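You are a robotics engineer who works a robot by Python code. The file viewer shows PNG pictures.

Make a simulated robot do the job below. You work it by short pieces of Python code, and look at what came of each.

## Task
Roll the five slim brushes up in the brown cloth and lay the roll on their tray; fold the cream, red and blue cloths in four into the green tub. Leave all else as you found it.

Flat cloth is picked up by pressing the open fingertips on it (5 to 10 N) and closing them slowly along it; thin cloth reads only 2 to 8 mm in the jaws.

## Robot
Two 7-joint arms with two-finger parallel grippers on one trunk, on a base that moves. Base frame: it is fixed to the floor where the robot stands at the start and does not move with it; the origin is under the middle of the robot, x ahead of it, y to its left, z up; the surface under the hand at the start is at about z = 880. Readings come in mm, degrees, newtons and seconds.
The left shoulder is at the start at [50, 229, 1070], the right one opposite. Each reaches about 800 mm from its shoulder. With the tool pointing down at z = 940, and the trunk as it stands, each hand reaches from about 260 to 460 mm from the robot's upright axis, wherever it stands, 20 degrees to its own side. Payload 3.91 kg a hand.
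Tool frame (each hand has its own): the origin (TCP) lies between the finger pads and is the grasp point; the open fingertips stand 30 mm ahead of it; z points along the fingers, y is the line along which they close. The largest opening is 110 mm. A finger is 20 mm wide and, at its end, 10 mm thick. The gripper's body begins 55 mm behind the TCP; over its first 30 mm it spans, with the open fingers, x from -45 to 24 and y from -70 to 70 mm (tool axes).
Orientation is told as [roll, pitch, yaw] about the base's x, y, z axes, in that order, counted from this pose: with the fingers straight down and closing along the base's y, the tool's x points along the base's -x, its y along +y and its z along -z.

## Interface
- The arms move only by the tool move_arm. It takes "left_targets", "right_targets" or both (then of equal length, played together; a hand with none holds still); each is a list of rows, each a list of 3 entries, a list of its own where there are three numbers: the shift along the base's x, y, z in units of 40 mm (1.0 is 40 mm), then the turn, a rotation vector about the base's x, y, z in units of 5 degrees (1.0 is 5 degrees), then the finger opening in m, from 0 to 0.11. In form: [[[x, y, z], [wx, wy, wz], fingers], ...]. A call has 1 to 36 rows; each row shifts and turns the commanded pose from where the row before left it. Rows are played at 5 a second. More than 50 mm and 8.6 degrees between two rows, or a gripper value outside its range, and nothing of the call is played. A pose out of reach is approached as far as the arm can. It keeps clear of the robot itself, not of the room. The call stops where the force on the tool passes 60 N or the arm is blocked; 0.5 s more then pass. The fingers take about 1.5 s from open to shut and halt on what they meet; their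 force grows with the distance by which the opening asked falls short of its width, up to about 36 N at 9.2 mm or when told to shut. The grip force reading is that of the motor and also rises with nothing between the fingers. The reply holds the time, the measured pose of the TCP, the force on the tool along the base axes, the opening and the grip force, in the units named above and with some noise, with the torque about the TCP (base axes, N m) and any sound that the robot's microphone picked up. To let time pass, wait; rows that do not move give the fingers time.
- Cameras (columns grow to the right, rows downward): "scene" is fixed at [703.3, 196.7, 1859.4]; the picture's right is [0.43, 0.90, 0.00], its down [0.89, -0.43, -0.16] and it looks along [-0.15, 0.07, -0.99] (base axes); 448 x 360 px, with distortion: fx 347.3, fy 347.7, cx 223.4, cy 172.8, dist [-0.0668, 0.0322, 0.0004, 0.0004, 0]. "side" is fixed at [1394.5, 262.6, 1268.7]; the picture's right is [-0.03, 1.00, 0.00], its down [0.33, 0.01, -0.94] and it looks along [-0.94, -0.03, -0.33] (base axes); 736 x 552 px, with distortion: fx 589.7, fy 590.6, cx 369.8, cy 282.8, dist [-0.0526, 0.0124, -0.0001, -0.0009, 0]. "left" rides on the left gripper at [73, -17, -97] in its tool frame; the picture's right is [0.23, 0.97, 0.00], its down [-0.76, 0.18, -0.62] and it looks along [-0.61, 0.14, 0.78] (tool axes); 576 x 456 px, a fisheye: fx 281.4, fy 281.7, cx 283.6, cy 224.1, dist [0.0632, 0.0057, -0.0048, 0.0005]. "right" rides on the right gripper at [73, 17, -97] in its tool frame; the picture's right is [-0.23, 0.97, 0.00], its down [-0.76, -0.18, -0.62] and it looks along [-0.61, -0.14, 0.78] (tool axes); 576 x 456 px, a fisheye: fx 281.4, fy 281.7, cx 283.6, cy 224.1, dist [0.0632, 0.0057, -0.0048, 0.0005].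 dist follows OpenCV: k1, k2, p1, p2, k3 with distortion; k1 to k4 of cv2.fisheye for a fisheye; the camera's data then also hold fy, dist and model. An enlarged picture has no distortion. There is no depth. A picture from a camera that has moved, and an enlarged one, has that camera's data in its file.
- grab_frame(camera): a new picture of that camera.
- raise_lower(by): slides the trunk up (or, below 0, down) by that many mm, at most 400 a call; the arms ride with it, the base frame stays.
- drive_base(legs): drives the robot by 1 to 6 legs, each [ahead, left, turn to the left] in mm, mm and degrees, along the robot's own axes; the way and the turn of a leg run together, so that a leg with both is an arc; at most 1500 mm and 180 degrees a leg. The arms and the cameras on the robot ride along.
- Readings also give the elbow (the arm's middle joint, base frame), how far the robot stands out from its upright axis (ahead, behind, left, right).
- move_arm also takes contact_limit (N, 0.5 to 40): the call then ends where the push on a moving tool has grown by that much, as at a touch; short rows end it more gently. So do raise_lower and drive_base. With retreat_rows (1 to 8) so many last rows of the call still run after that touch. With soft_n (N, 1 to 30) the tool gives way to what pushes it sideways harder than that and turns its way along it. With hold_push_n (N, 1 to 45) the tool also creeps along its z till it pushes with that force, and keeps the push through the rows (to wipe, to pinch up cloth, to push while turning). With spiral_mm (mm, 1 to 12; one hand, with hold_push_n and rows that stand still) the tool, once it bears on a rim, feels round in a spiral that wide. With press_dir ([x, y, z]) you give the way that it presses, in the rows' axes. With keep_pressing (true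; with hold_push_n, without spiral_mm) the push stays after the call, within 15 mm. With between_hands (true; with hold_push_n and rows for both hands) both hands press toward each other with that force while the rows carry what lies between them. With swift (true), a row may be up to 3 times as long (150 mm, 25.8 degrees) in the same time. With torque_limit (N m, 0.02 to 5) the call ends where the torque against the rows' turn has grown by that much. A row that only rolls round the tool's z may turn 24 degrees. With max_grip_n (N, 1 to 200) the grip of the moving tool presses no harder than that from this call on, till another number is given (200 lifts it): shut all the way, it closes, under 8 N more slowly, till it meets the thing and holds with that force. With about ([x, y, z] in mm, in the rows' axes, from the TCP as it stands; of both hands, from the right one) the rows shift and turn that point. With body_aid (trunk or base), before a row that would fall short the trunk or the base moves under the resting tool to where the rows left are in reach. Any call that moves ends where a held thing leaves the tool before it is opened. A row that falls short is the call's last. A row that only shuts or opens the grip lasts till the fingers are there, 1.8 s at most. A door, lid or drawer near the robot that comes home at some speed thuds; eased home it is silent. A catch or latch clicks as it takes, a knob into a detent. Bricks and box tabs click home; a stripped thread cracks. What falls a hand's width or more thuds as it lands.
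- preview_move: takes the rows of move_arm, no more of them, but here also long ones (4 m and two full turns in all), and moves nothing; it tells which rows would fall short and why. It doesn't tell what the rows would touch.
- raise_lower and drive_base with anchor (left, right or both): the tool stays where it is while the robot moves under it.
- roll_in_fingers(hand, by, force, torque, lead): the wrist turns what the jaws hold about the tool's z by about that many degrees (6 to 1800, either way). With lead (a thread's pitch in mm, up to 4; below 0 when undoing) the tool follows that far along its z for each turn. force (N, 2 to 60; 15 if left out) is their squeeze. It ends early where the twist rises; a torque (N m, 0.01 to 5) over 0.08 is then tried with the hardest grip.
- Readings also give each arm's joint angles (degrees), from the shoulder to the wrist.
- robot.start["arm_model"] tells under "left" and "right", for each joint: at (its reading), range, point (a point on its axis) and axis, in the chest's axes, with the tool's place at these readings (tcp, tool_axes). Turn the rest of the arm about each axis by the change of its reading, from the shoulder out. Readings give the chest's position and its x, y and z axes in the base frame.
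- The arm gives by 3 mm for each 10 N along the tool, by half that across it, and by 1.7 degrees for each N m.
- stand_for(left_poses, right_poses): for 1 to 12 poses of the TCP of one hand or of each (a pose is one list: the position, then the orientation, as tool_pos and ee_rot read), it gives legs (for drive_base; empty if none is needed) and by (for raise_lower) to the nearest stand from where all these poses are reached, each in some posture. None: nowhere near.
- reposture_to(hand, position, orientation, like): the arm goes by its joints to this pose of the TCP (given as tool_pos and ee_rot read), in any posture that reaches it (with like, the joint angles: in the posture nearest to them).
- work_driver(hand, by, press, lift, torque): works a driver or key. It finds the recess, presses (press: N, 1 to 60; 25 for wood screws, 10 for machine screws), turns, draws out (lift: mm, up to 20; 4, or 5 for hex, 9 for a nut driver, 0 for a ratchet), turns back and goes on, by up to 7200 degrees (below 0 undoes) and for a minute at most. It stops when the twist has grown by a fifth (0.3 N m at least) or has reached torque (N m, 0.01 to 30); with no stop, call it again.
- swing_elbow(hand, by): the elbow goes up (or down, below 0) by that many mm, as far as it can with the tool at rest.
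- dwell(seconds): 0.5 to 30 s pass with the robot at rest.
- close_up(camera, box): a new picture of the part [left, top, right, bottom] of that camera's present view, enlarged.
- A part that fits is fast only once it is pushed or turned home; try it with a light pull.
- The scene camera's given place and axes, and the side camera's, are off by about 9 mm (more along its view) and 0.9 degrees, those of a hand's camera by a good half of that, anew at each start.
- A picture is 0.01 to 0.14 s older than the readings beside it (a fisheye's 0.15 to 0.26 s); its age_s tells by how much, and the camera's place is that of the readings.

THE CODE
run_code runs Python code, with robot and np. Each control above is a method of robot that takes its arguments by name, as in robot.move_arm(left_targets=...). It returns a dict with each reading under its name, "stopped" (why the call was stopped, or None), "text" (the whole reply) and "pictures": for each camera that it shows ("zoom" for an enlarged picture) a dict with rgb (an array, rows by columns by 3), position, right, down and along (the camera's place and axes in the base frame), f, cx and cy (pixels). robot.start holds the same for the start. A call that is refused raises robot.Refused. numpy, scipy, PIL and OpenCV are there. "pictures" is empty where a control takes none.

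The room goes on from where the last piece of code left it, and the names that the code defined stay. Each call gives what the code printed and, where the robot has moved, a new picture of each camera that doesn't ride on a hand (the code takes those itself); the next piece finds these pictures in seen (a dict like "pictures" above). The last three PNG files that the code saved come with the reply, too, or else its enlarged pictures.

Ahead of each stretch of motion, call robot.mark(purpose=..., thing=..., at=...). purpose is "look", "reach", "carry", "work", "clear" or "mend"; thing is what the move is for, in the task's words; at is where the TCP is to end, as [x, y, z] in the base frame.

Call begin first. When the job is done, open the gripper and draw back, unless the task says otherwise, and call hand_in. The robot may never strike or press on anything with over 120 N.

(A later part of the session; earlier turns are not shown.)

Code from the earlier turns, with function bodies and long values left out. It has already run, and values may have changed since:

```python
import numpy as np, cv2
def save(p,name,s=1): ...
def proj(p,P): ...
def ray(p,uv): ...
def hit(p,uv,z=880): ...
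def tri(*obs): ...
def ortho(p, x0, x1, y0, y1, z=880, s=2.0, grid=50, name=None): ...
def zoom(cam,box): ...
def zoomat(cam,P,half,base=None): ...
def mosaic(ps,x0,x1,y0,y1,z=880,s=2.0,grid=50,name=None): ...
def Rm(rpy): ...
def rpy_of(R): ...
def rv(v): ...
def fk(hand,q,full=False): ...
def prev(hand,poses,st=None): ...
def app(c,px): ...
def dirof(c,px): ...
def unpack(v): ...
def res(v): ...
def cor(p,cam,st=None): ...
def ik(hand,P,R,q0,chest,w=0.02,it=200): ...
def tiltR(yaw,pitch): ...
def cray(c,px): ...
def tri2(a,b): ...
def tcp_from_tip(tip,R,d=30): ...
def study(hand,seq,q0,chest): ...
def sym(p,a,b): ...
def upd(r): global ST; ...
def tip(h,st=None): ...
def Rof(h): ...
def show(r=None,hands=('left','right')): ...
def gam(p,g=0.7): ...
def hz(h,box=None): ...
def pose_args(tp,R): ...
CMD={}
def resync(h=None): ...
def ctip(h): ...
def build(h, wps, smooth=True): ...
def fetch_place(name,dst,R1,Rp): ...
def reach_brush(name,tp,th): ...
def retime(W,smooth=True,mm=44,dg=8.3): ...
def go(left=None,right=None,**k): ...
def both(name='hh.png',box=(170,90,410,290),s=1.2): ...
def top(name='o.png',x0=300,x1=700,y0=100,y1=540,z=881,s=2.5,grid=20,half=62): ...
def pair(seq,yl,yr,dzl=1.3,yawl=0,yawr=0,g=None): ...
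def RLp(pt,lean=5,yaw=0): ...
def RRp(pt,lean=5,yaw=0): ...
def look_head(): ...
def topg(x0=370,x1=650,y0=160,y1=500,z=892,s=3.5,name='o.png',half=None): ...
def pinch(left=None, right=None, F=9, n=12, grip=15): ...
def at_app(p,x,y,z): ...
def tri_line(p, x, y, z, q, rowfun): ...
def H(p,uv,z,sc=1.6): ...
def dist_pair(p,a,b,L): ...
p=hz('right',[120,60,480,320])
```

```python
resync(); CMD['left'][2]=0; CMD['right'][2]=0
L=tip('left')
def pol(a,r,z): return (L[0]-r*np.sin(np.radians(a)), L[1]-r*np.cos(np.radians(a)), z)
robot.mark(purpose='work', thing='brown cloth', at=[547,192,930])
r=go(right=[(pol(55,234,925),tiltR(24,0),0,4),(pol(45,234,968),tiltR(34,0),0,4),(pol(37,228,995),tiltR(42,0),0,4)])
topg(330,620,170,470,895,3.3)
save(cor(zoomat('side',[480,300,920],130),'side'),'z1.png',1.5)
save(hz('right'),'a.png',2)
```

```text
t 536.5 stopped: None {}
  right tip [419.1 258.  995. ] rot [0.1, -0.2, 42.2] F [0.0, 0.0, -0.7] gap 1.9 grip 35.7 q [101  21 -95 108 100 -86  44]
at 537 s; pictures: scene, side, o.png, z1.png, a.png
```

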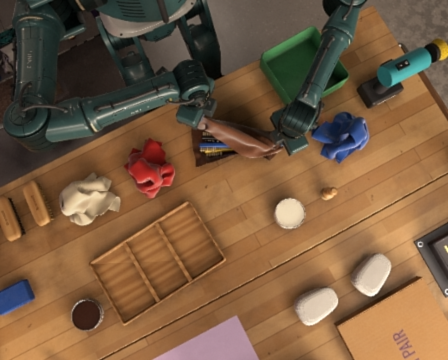

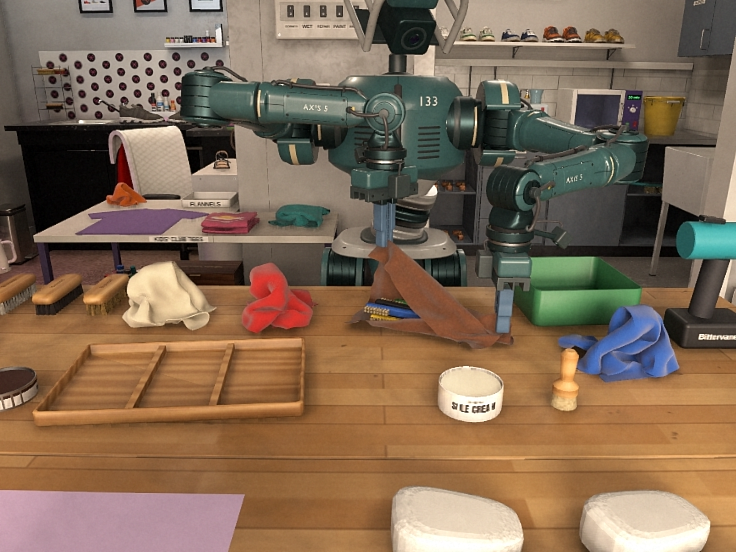

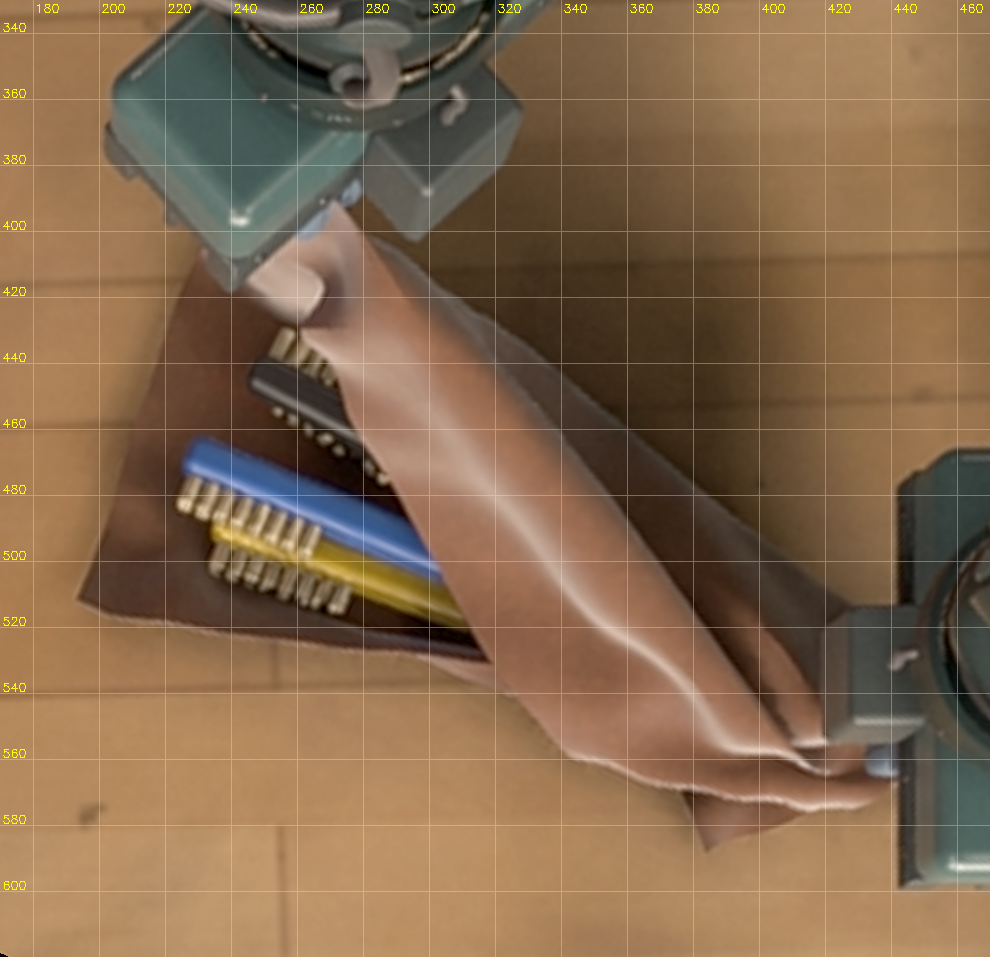

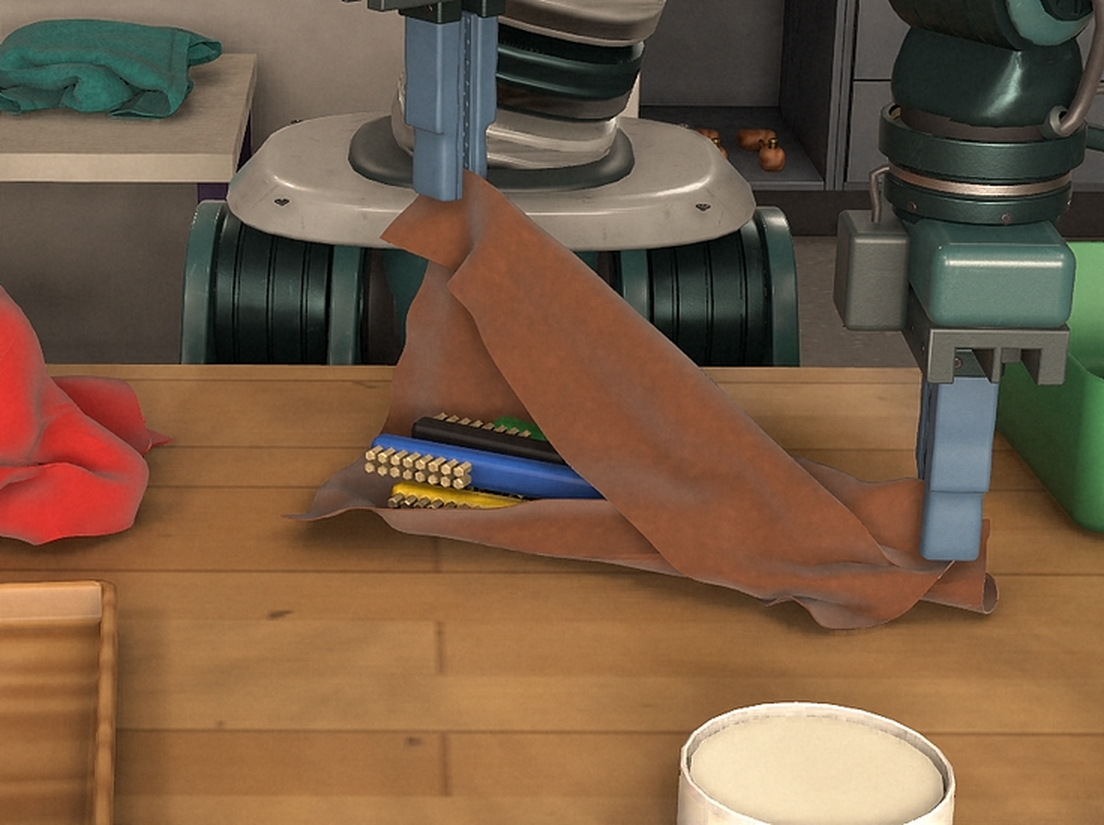

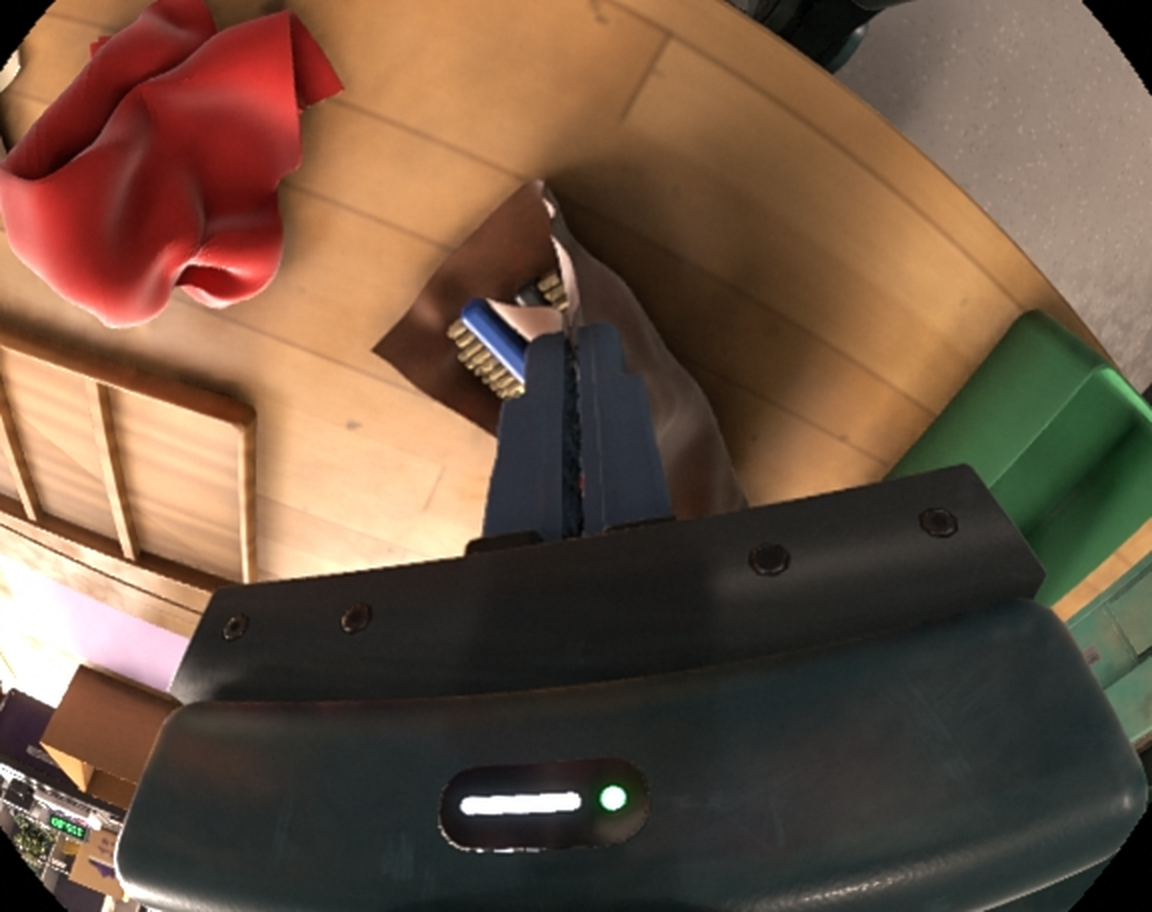

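```python
r=go(right=[(pol(31,226,1012),tiltR(48,0),0,5)])
topg(330,620,170,470,895,3.3)
save(cor(zoomat('side',[480,300,920],130),'side'),'z1.png',1.5)
save(hz('right',[150,60,420,280]),'a.png',1.6)
```

```text
t 538.7 stopped: None {}
  right tip [ 440.   246.5 1012.3] rot [0.2, -0.2, 48.0] F [0.1, 0.0, -0.6] gap 1.9 grip 35.9 q [103  22 -94 104 102 -88  33]
at 539 s; pictures: scene, side, o.png, z1.png, a.png
```

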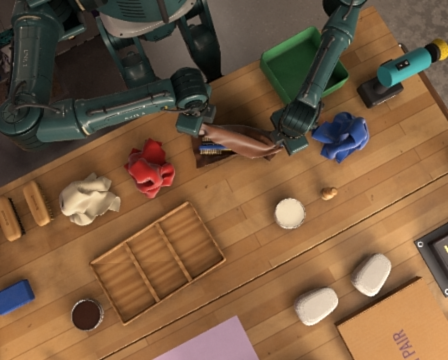

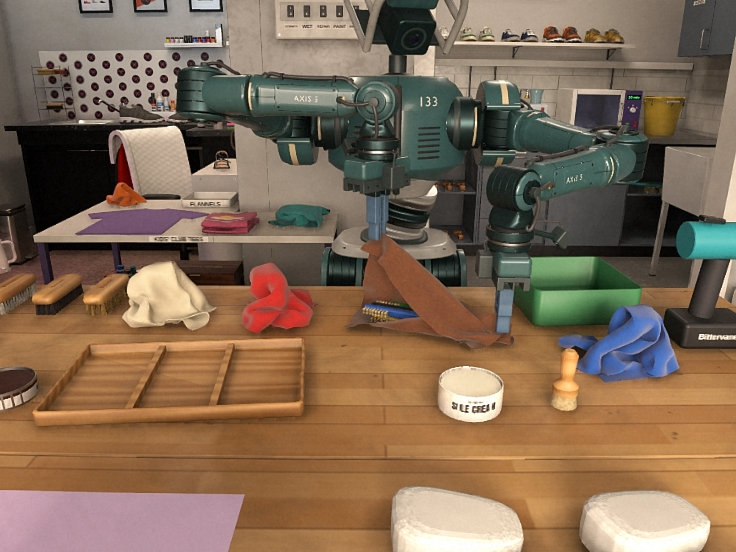

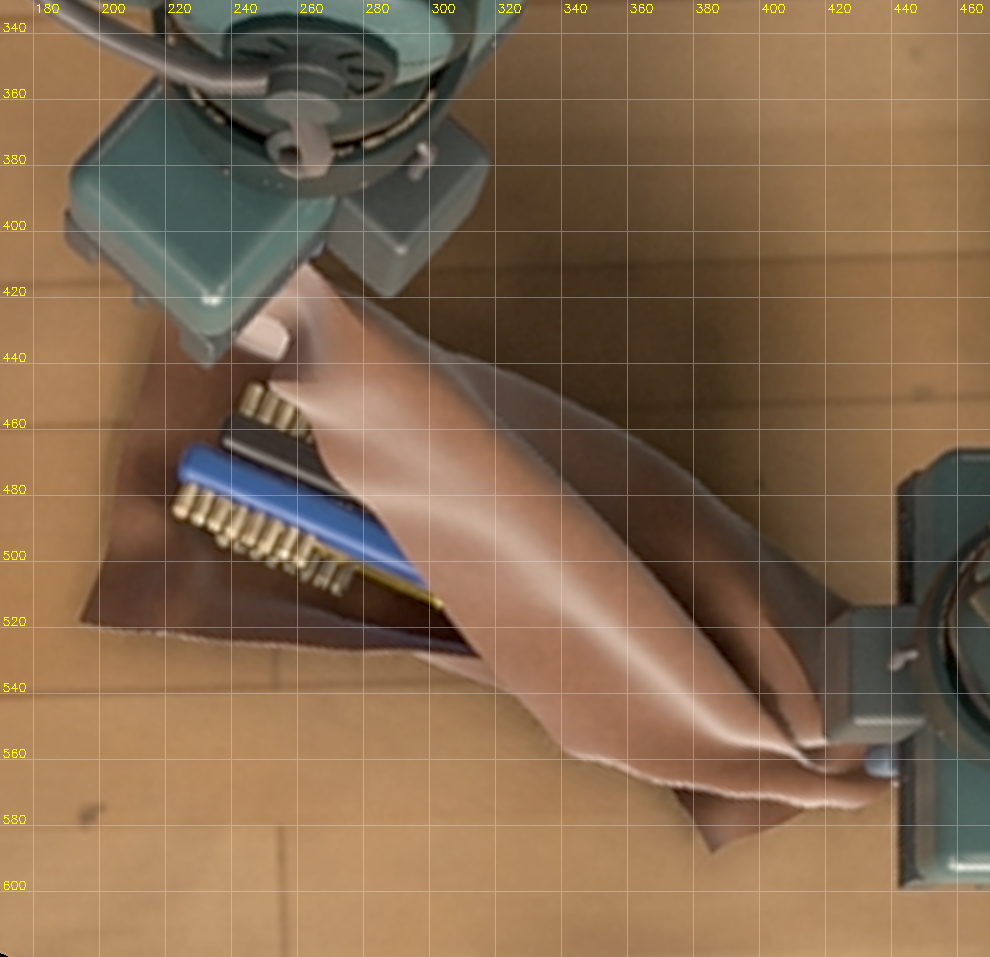

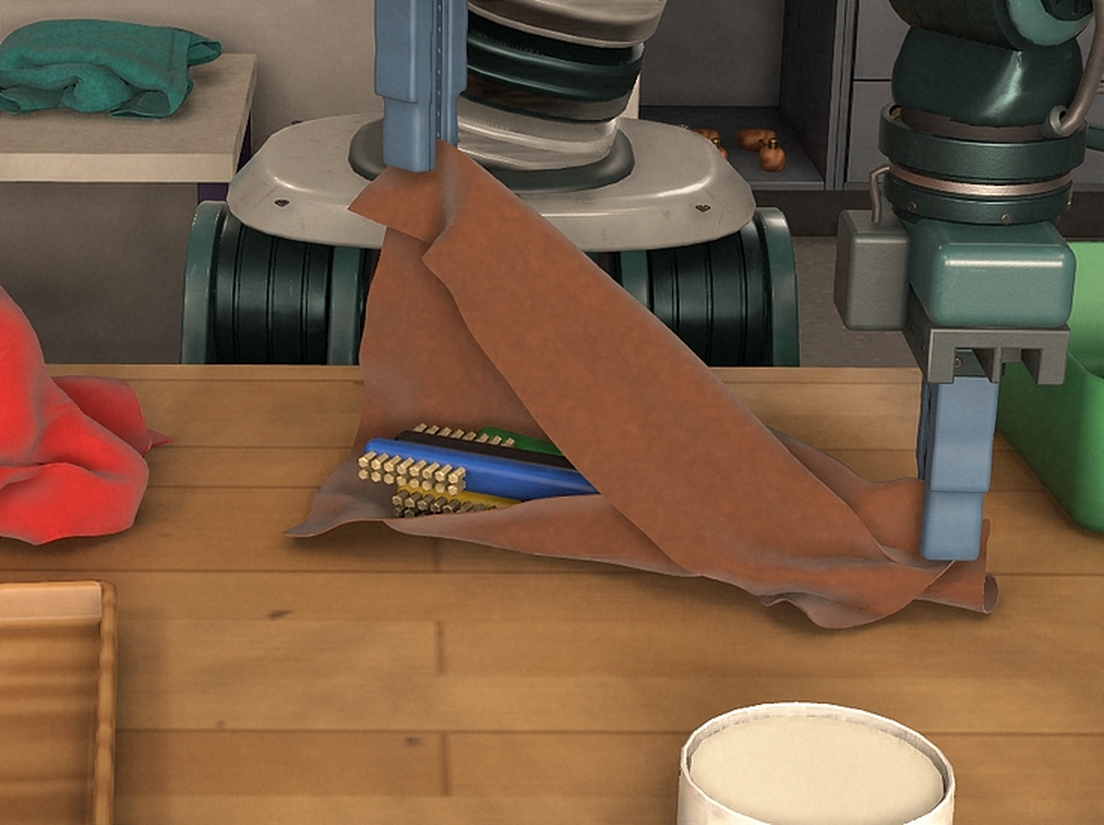

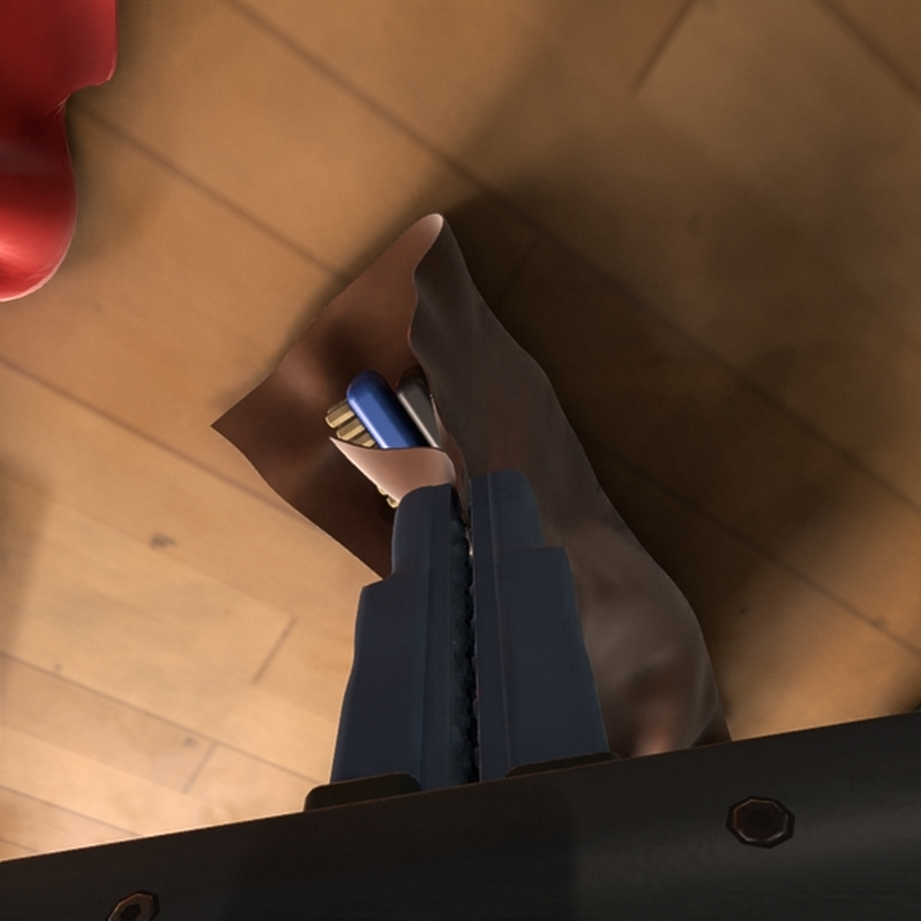

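```python
r=go(right=[(pol(22,228,1003),tiltR(56,0),0,3),(pol(12,226,975),tiltR(66,0),0,4),(pol(4,220,935),tiltR(74,0),0,4),(pol(1,215,900),tiltR(78,0),0,4)])
topg(370,640,170,470,895,3.3)
save(cor(zoomat('side',[520,300,900],130),'side'),'z1.png',1.5)
save(hz('right',[150,40,480,300]),'a.png',1.6)
```

```text
t 542.3 stopped: None {}
  right tip [552.5 225.1 900.1] rot [-0.1, 0.2, 78.0] F [0.0, -0.1, -0.3] gap 1.9 grip 35.5 q [  90   17 -100   78   92  -80  -17]
at 543 s; pictures: scene, side, o.png, z1.png, a.png
```

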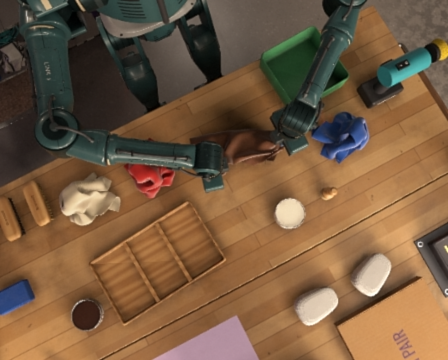

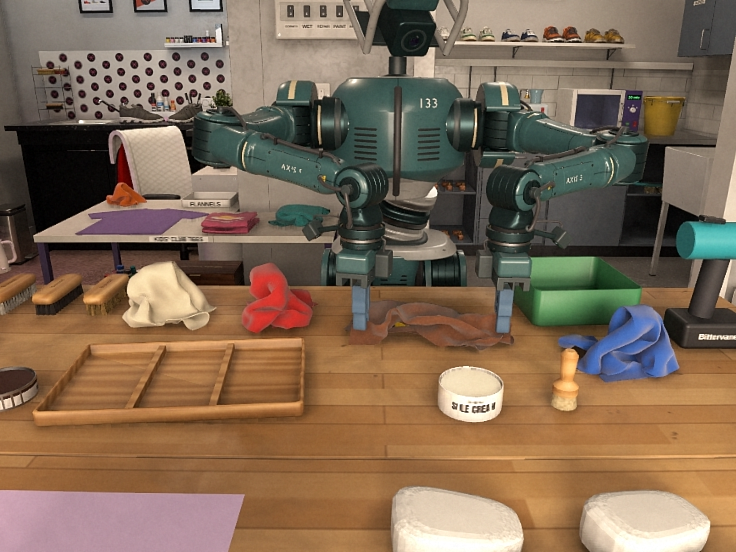

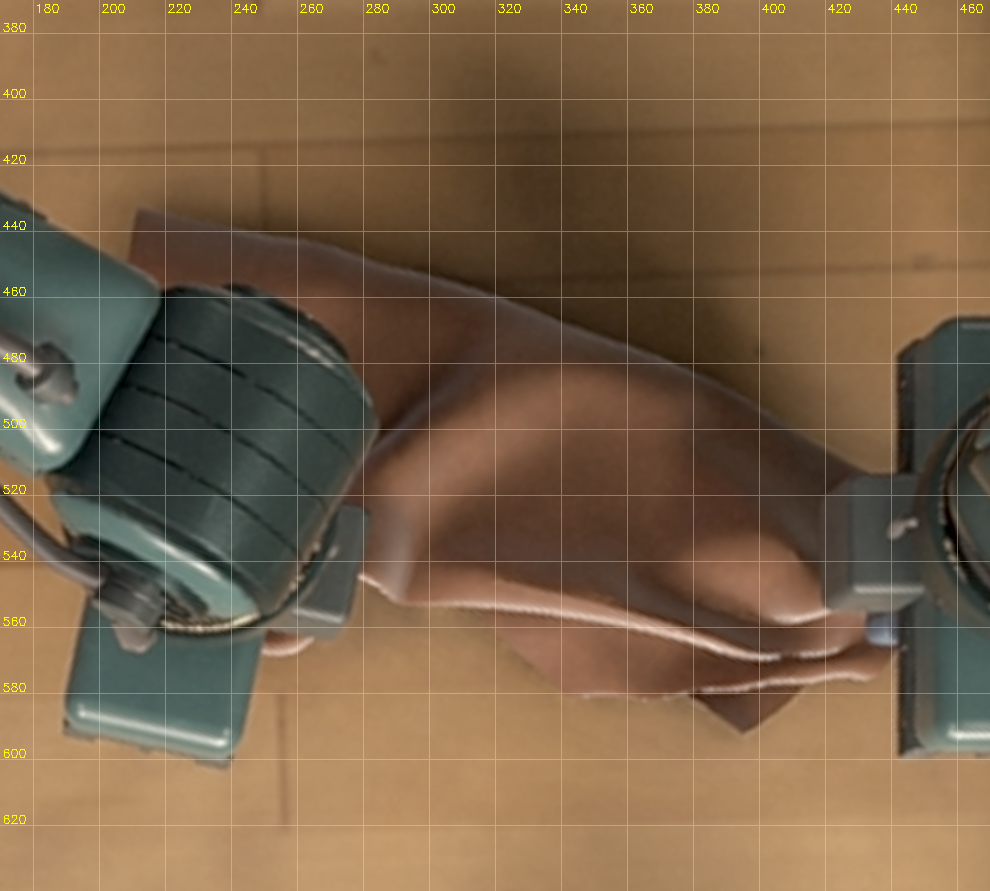

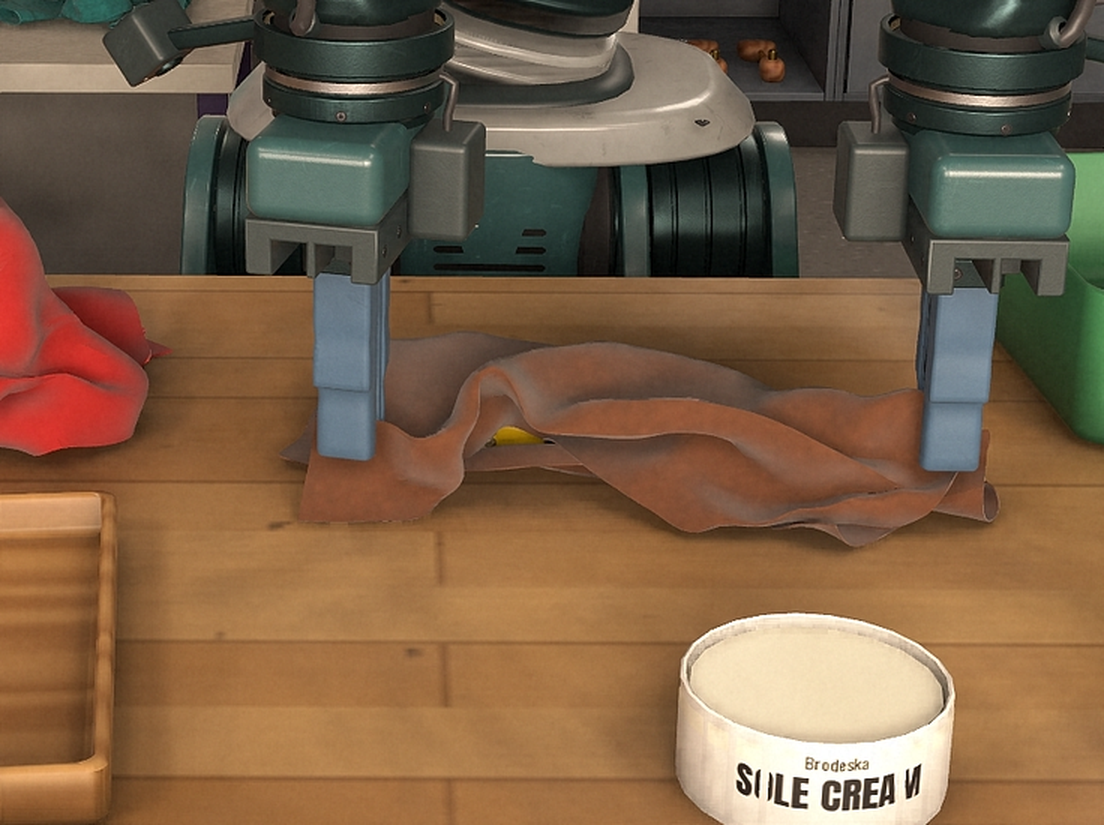

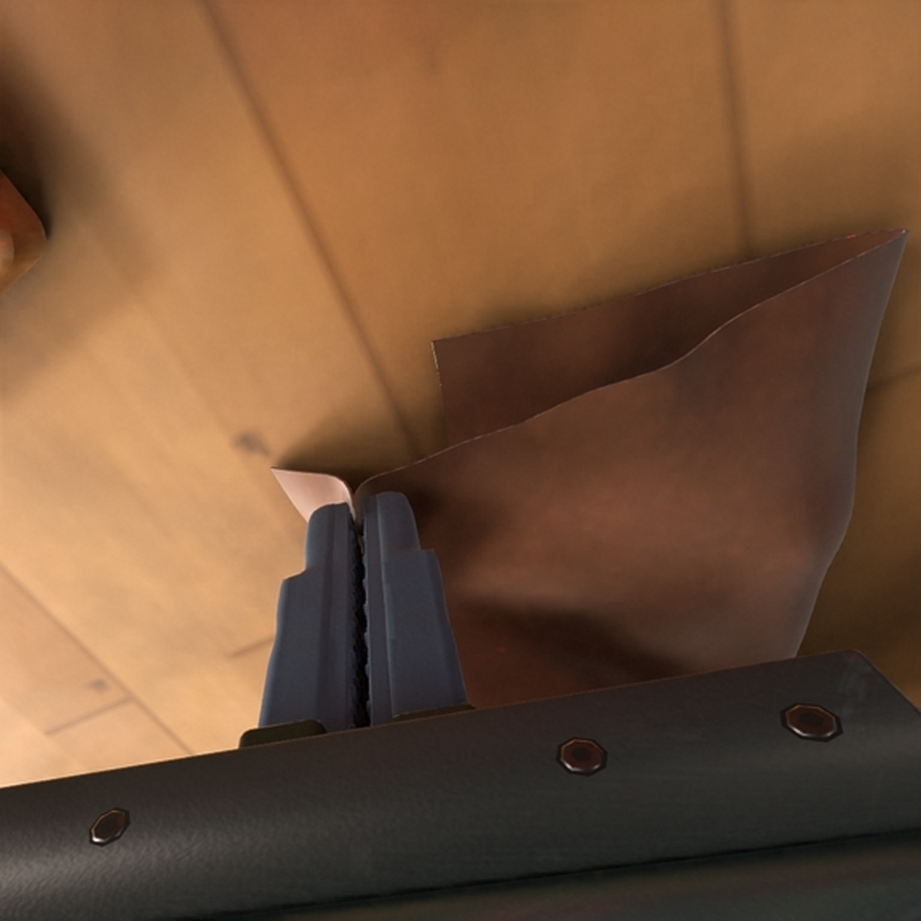

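```python
p=hz('right',[150,40,480,300])
for nm,uv,zs in [('strip corner',(433,342),[881,885]),('strip edge',(443,445),[881,888]),('fold',(906,230),[883,890]),('top side',(500,428),[890,897]),('top side2',(680,358),[890,900]),('stub',(272,467),[881,886])]:
    print(nm,[H(p,uv,z) for z in zs])
ps=cor(zoomat('side',[530,240,895],70),'side'); save(ps,'z1.png',1.5)
mosaic([p],420,600,170,290,883,5,10,'m.png')
```

```text
strip corner [array([522.3, 197.4, 881. ]), array([522.4, 196.4, 885. ])]
strip edge [array([528.7, 221.4, 881. ]), array([528.5, 218.4, 888. ])]
fold [array([426.6, 219.1, 883. ]), array([431.3, 216.1, 890. ])]
top side [array([514.9, 219.5, 890. ]), array([515.5, 216.4, 897. ])]
top side2 [array([474.6, 221.7, 890. ]), array([478.2, 217.1, 900. ])]
stub [array([570.8, 207.6, 881. ]), array([569.3, 205.9, 886. ])]
at 543 s; pictures: z1.png, m.png
```

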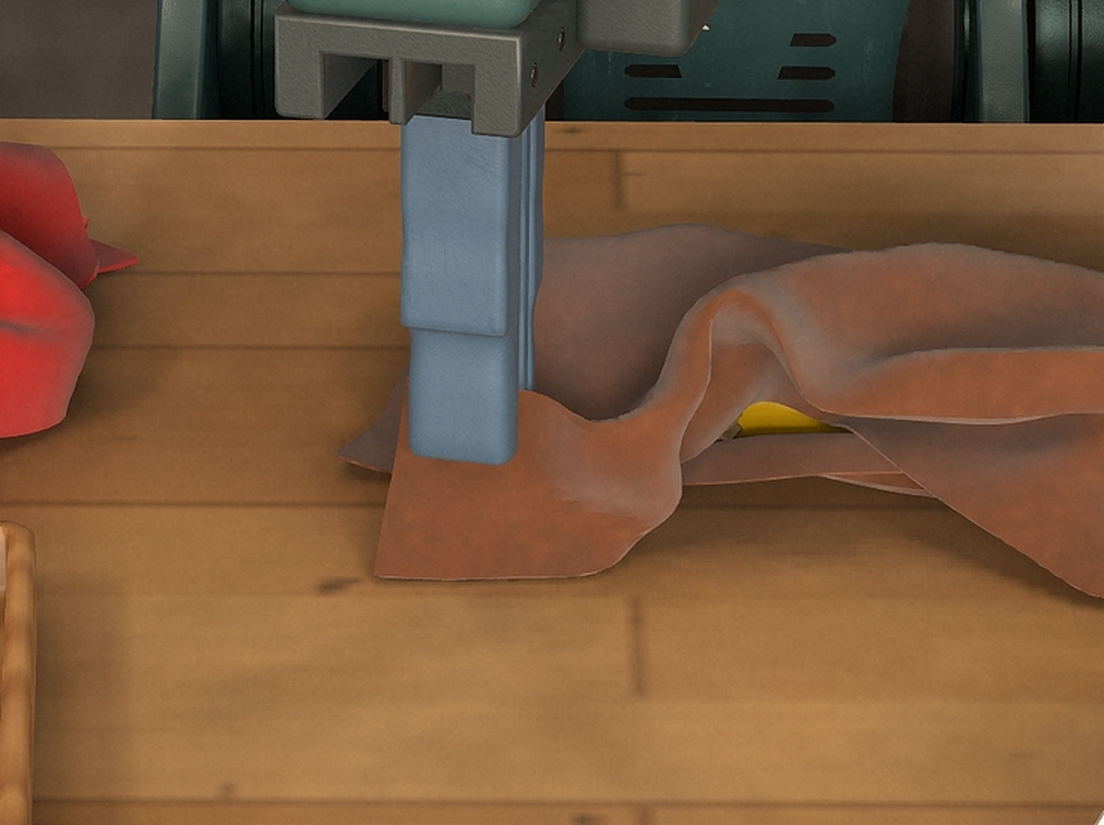

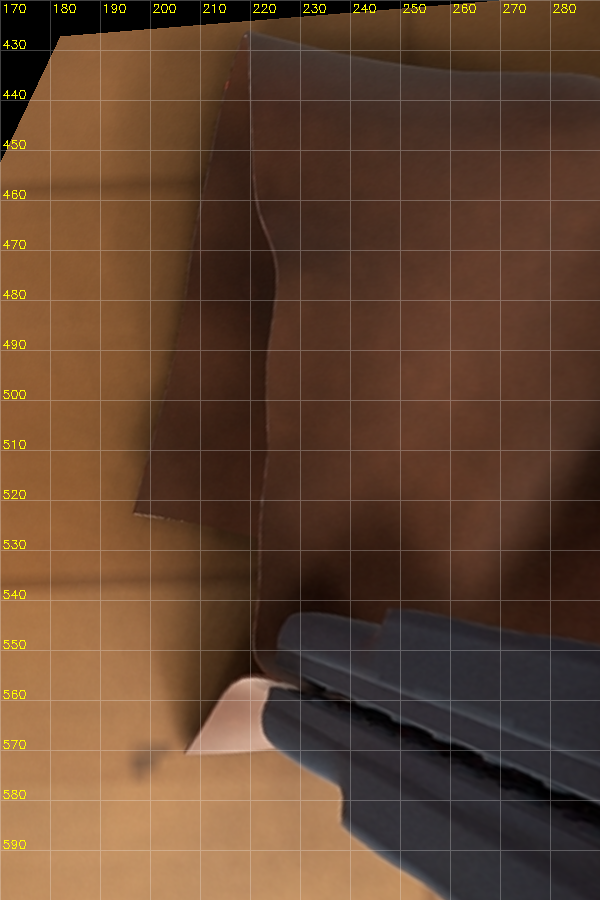

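```python
r=go(right=[((560,219,887),tiltR(82,0),0,3),((570,217,887),None,22,2)])
robot.mark(purpose='reach', thing='brown cloth', at=[520,230,912])
r=go(right=[((565,217,925),tiltR(66,0),30,3),((521,229,925),tiltR(-15,0),45,11)])
topg(400,640,170,470,895,3.3)
p=hz('right',[150,40,480,300]); save(p,'a.png',1.6)
mosaic([p],440,600,170,300,883,5,10,'m.png')
```

```text
t 544.0 stopped: None {}
  right tip [570.1 217.6 887.3] rot [0.0, 0.1, 81.9] F [-0.4, 0.0, -0.3] gap 22.3 grip 0.0 q [  89   16 -100   73   92  -80  -25]
t 547.4 stopped: None {}
  right tip [521.3 229.5 925.5] rot [0.0, -0.3, -15.0] F [0.0, -0.4, -0.2] gap 44.7 grip 0.0 q [  93   20 -100   87   93  -81   82]
at 547 s; pictures: scene, side, o.png, a.png, m.png
```

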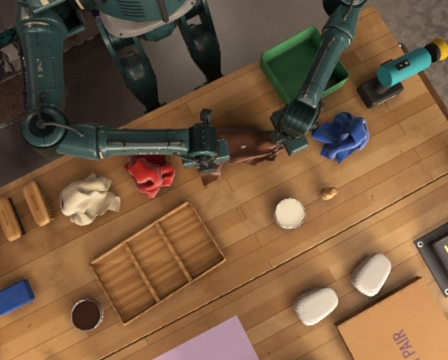

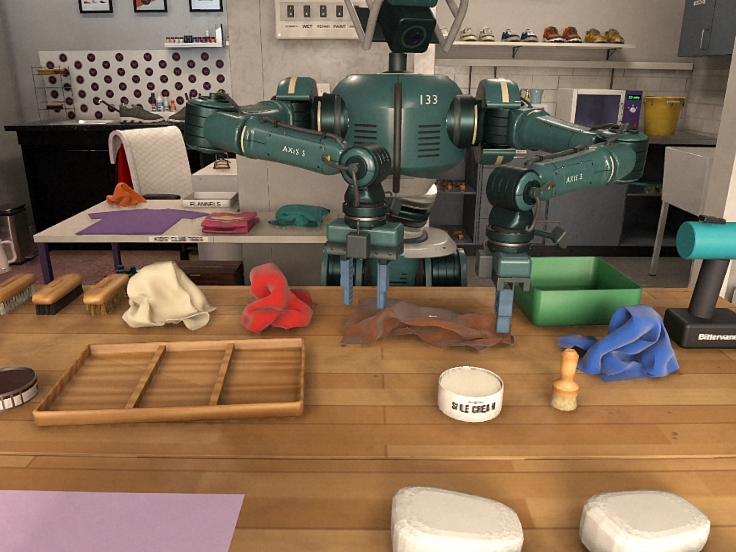

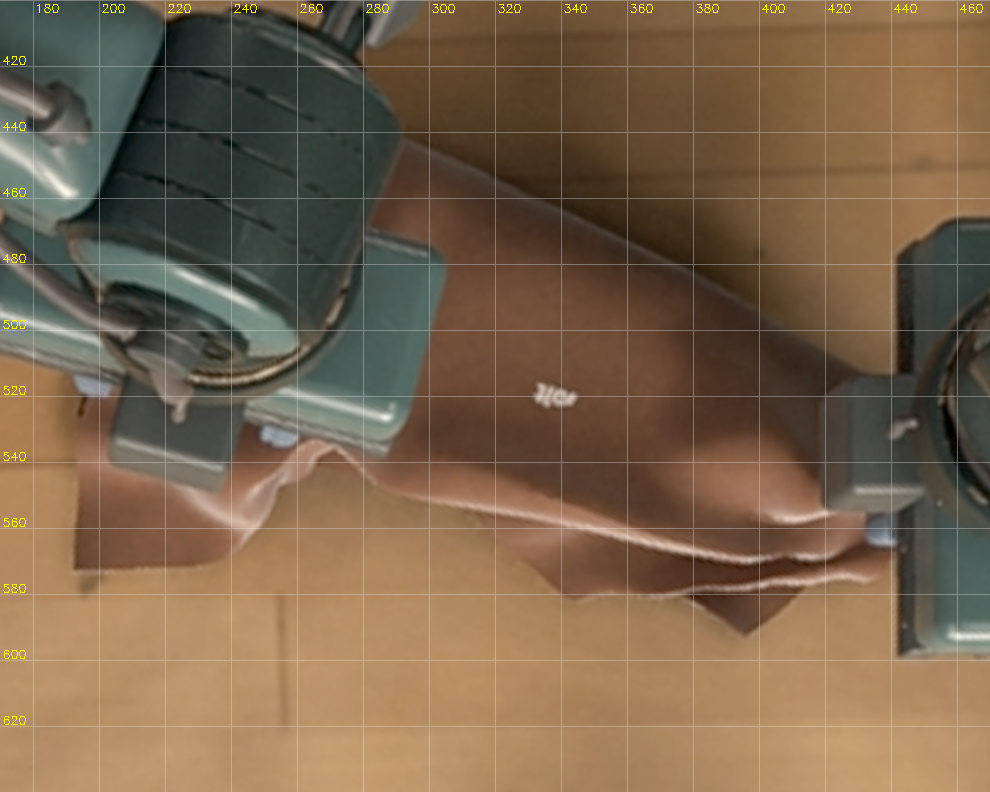

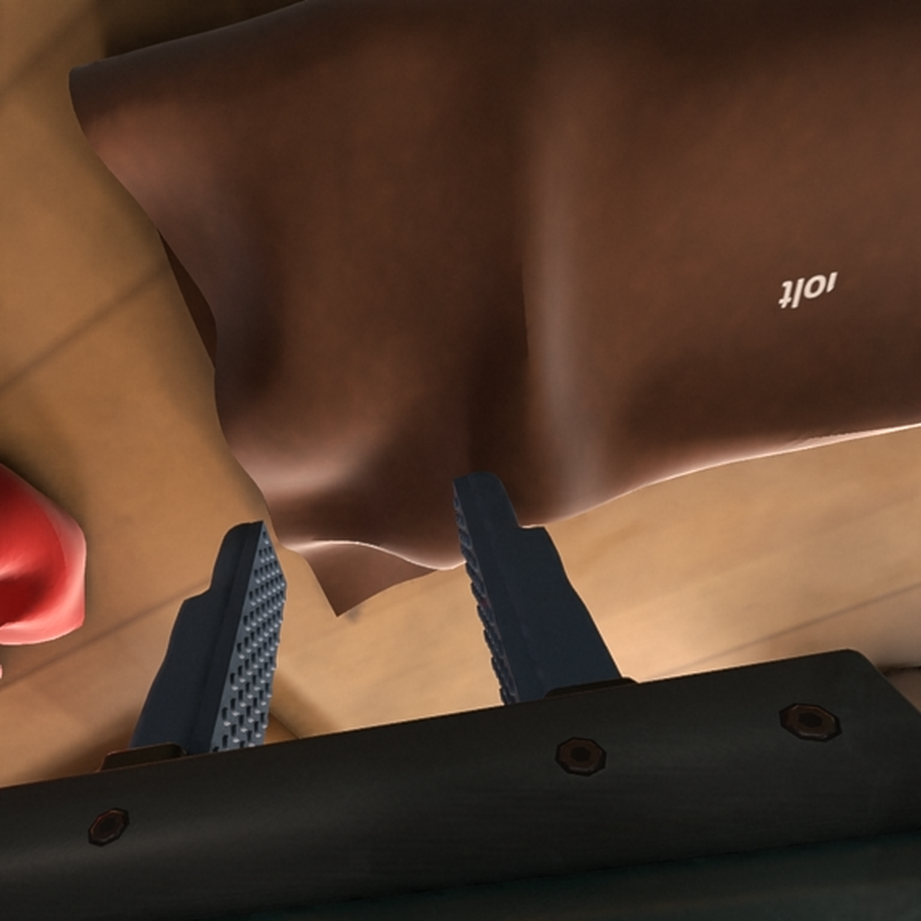

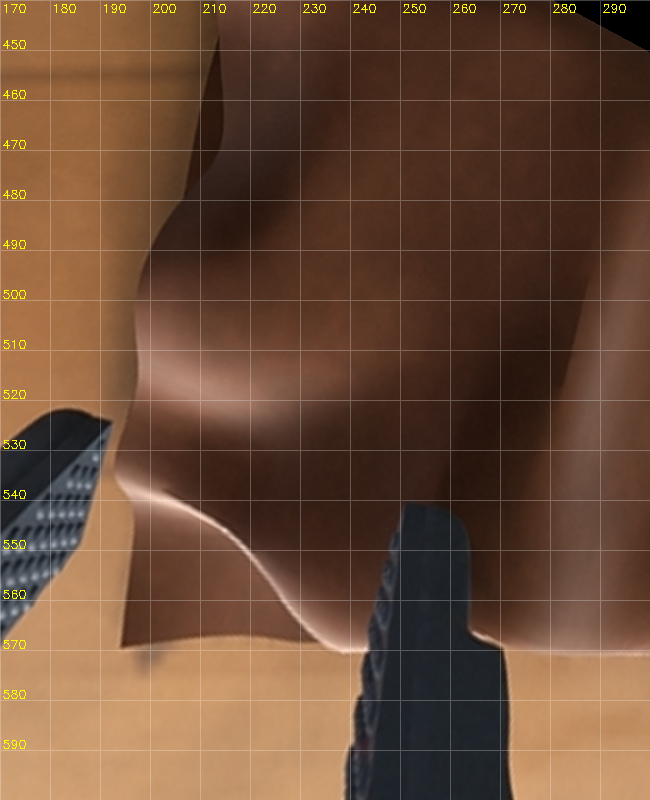

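```python
ps=cor(zoomat('side',[530,230,895],60),'side'); save(ps,'z1.png',1.5)
p=hz('right',[160,100,320,260]); save(p,'a.png',1.6)
for P in [(522,197,881),(570,194,881),(510,199,895),(529,221,881)]:
    print(P, np.round(np.array(proj(ps,np.array(P,float)))*1.5), np.round(np.array(proj(p,np.array(P,float)))*1.6))
```

```text
(522, 197, 881) [[376. 479.]] [[525. 422.]]
(570, 194, 881) [[337. 596.]] [[684. 685.]]
(510, 199, 895) [[392. 380.]] [[473. 389.]]
(529, 221, 881) [[510. 498.]] [[711. 384.]]
at 547 s; pictures: z1.png, a.png
```

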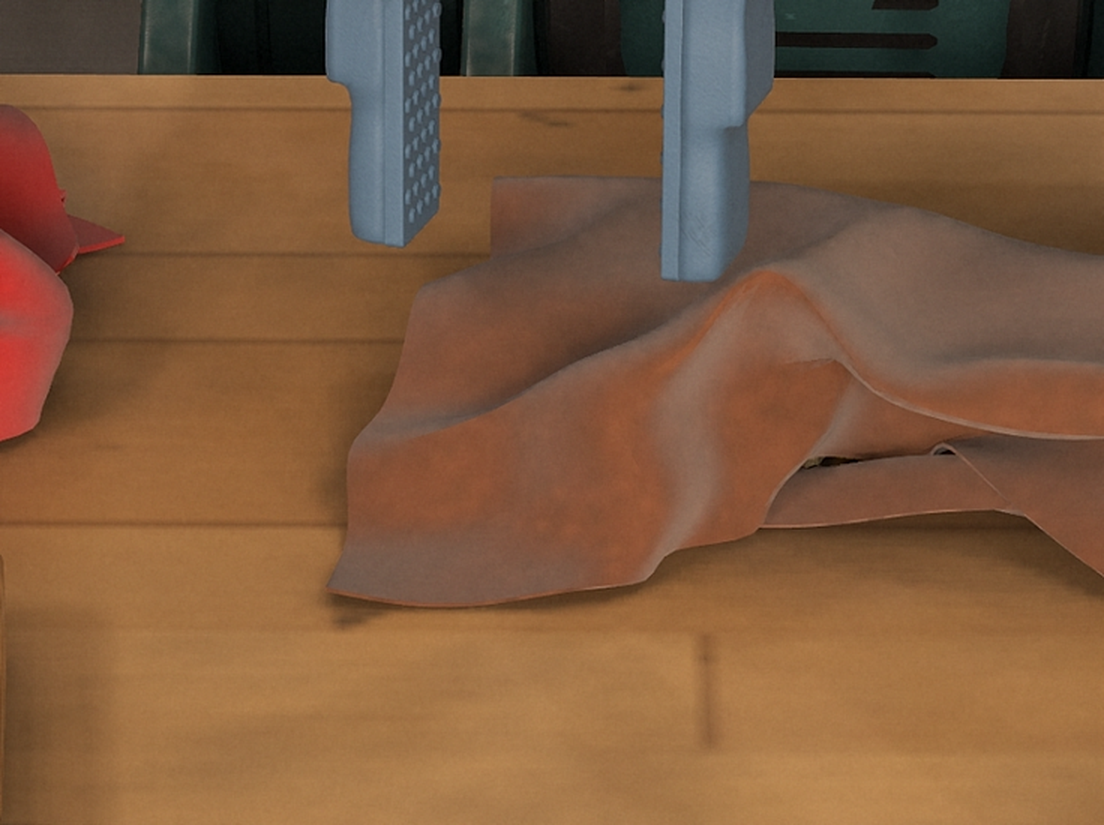

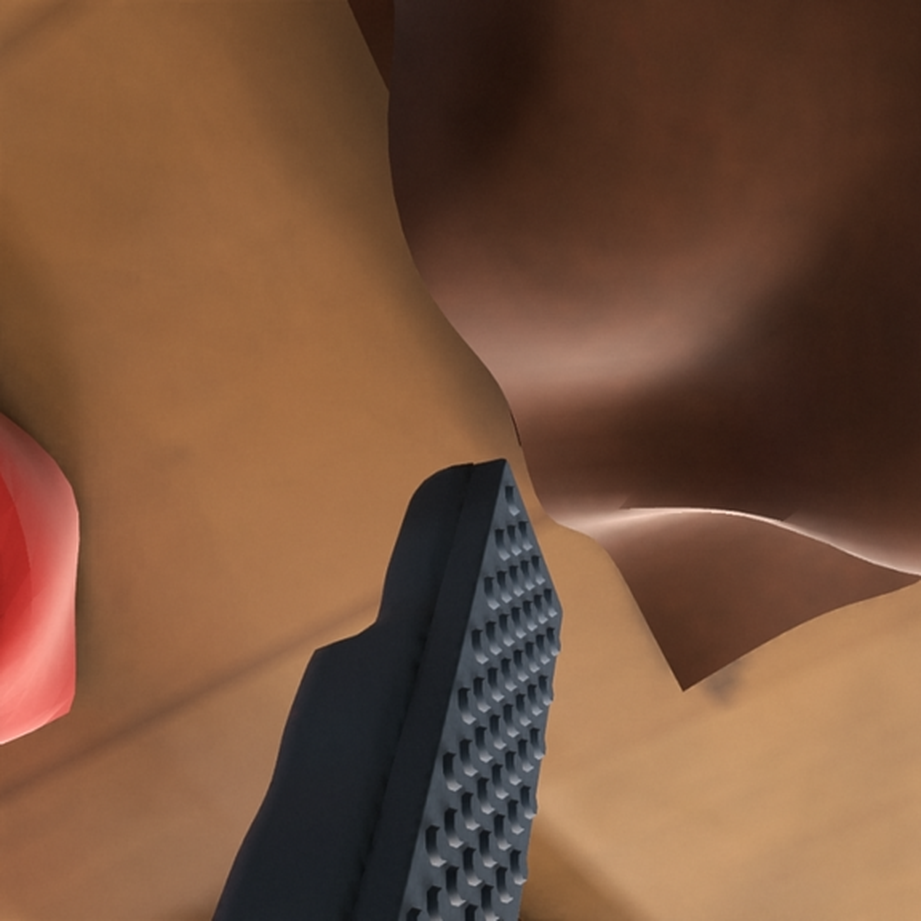

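```python
Ry=tiltR(-15,0)
r=go(right=[((518,218,903),Ry,66,3)])
r=go(right=[((518,218,883.8),Ry,66,4)],contact_limit=3)
resync('right'); CMD['right'][2]=66
if tip('right')[2]<886.5:
    r=go(right=[((520.7,228,883.8),Ry,45,5)],smooth=False)
p=hz('right',[160,80,400,280]); save(p,'a.png',1.6)
ps=cor(zoomat('side',[530,230,895],60),'side'); save(ps,'z1.png',1.5)
```

```text
t 548.5 stopped: None {}
  right tip [517.9 218.9 903.3] rot [0.0, -0.3, -14.9] F [-0.2, -0.2, -0.6] gap 66.0 grip 0.0 q [  92   22 -101   89   92  -80   82]
t 549.8 stopped: None {}
  right tip [518.1 218.6 884.2] rot [0.0, -0.3, -14.9] F [0.0, -0.1, 0.0] gap 66.0 grip 0.0 q [  90   21 -102   88   90  -78   82]
t 551.2 stopped: None {}
  right tip [520.7 227.3 884.1] rot [0.1, 0.2, -14.9] F [-0.1, -0.3, -0.1] gap 45.1 grip 0.1 q [  89   20 -101   86   90  -79   82]
at 551 s; pictures: scene, side, a.png, z1.png
```

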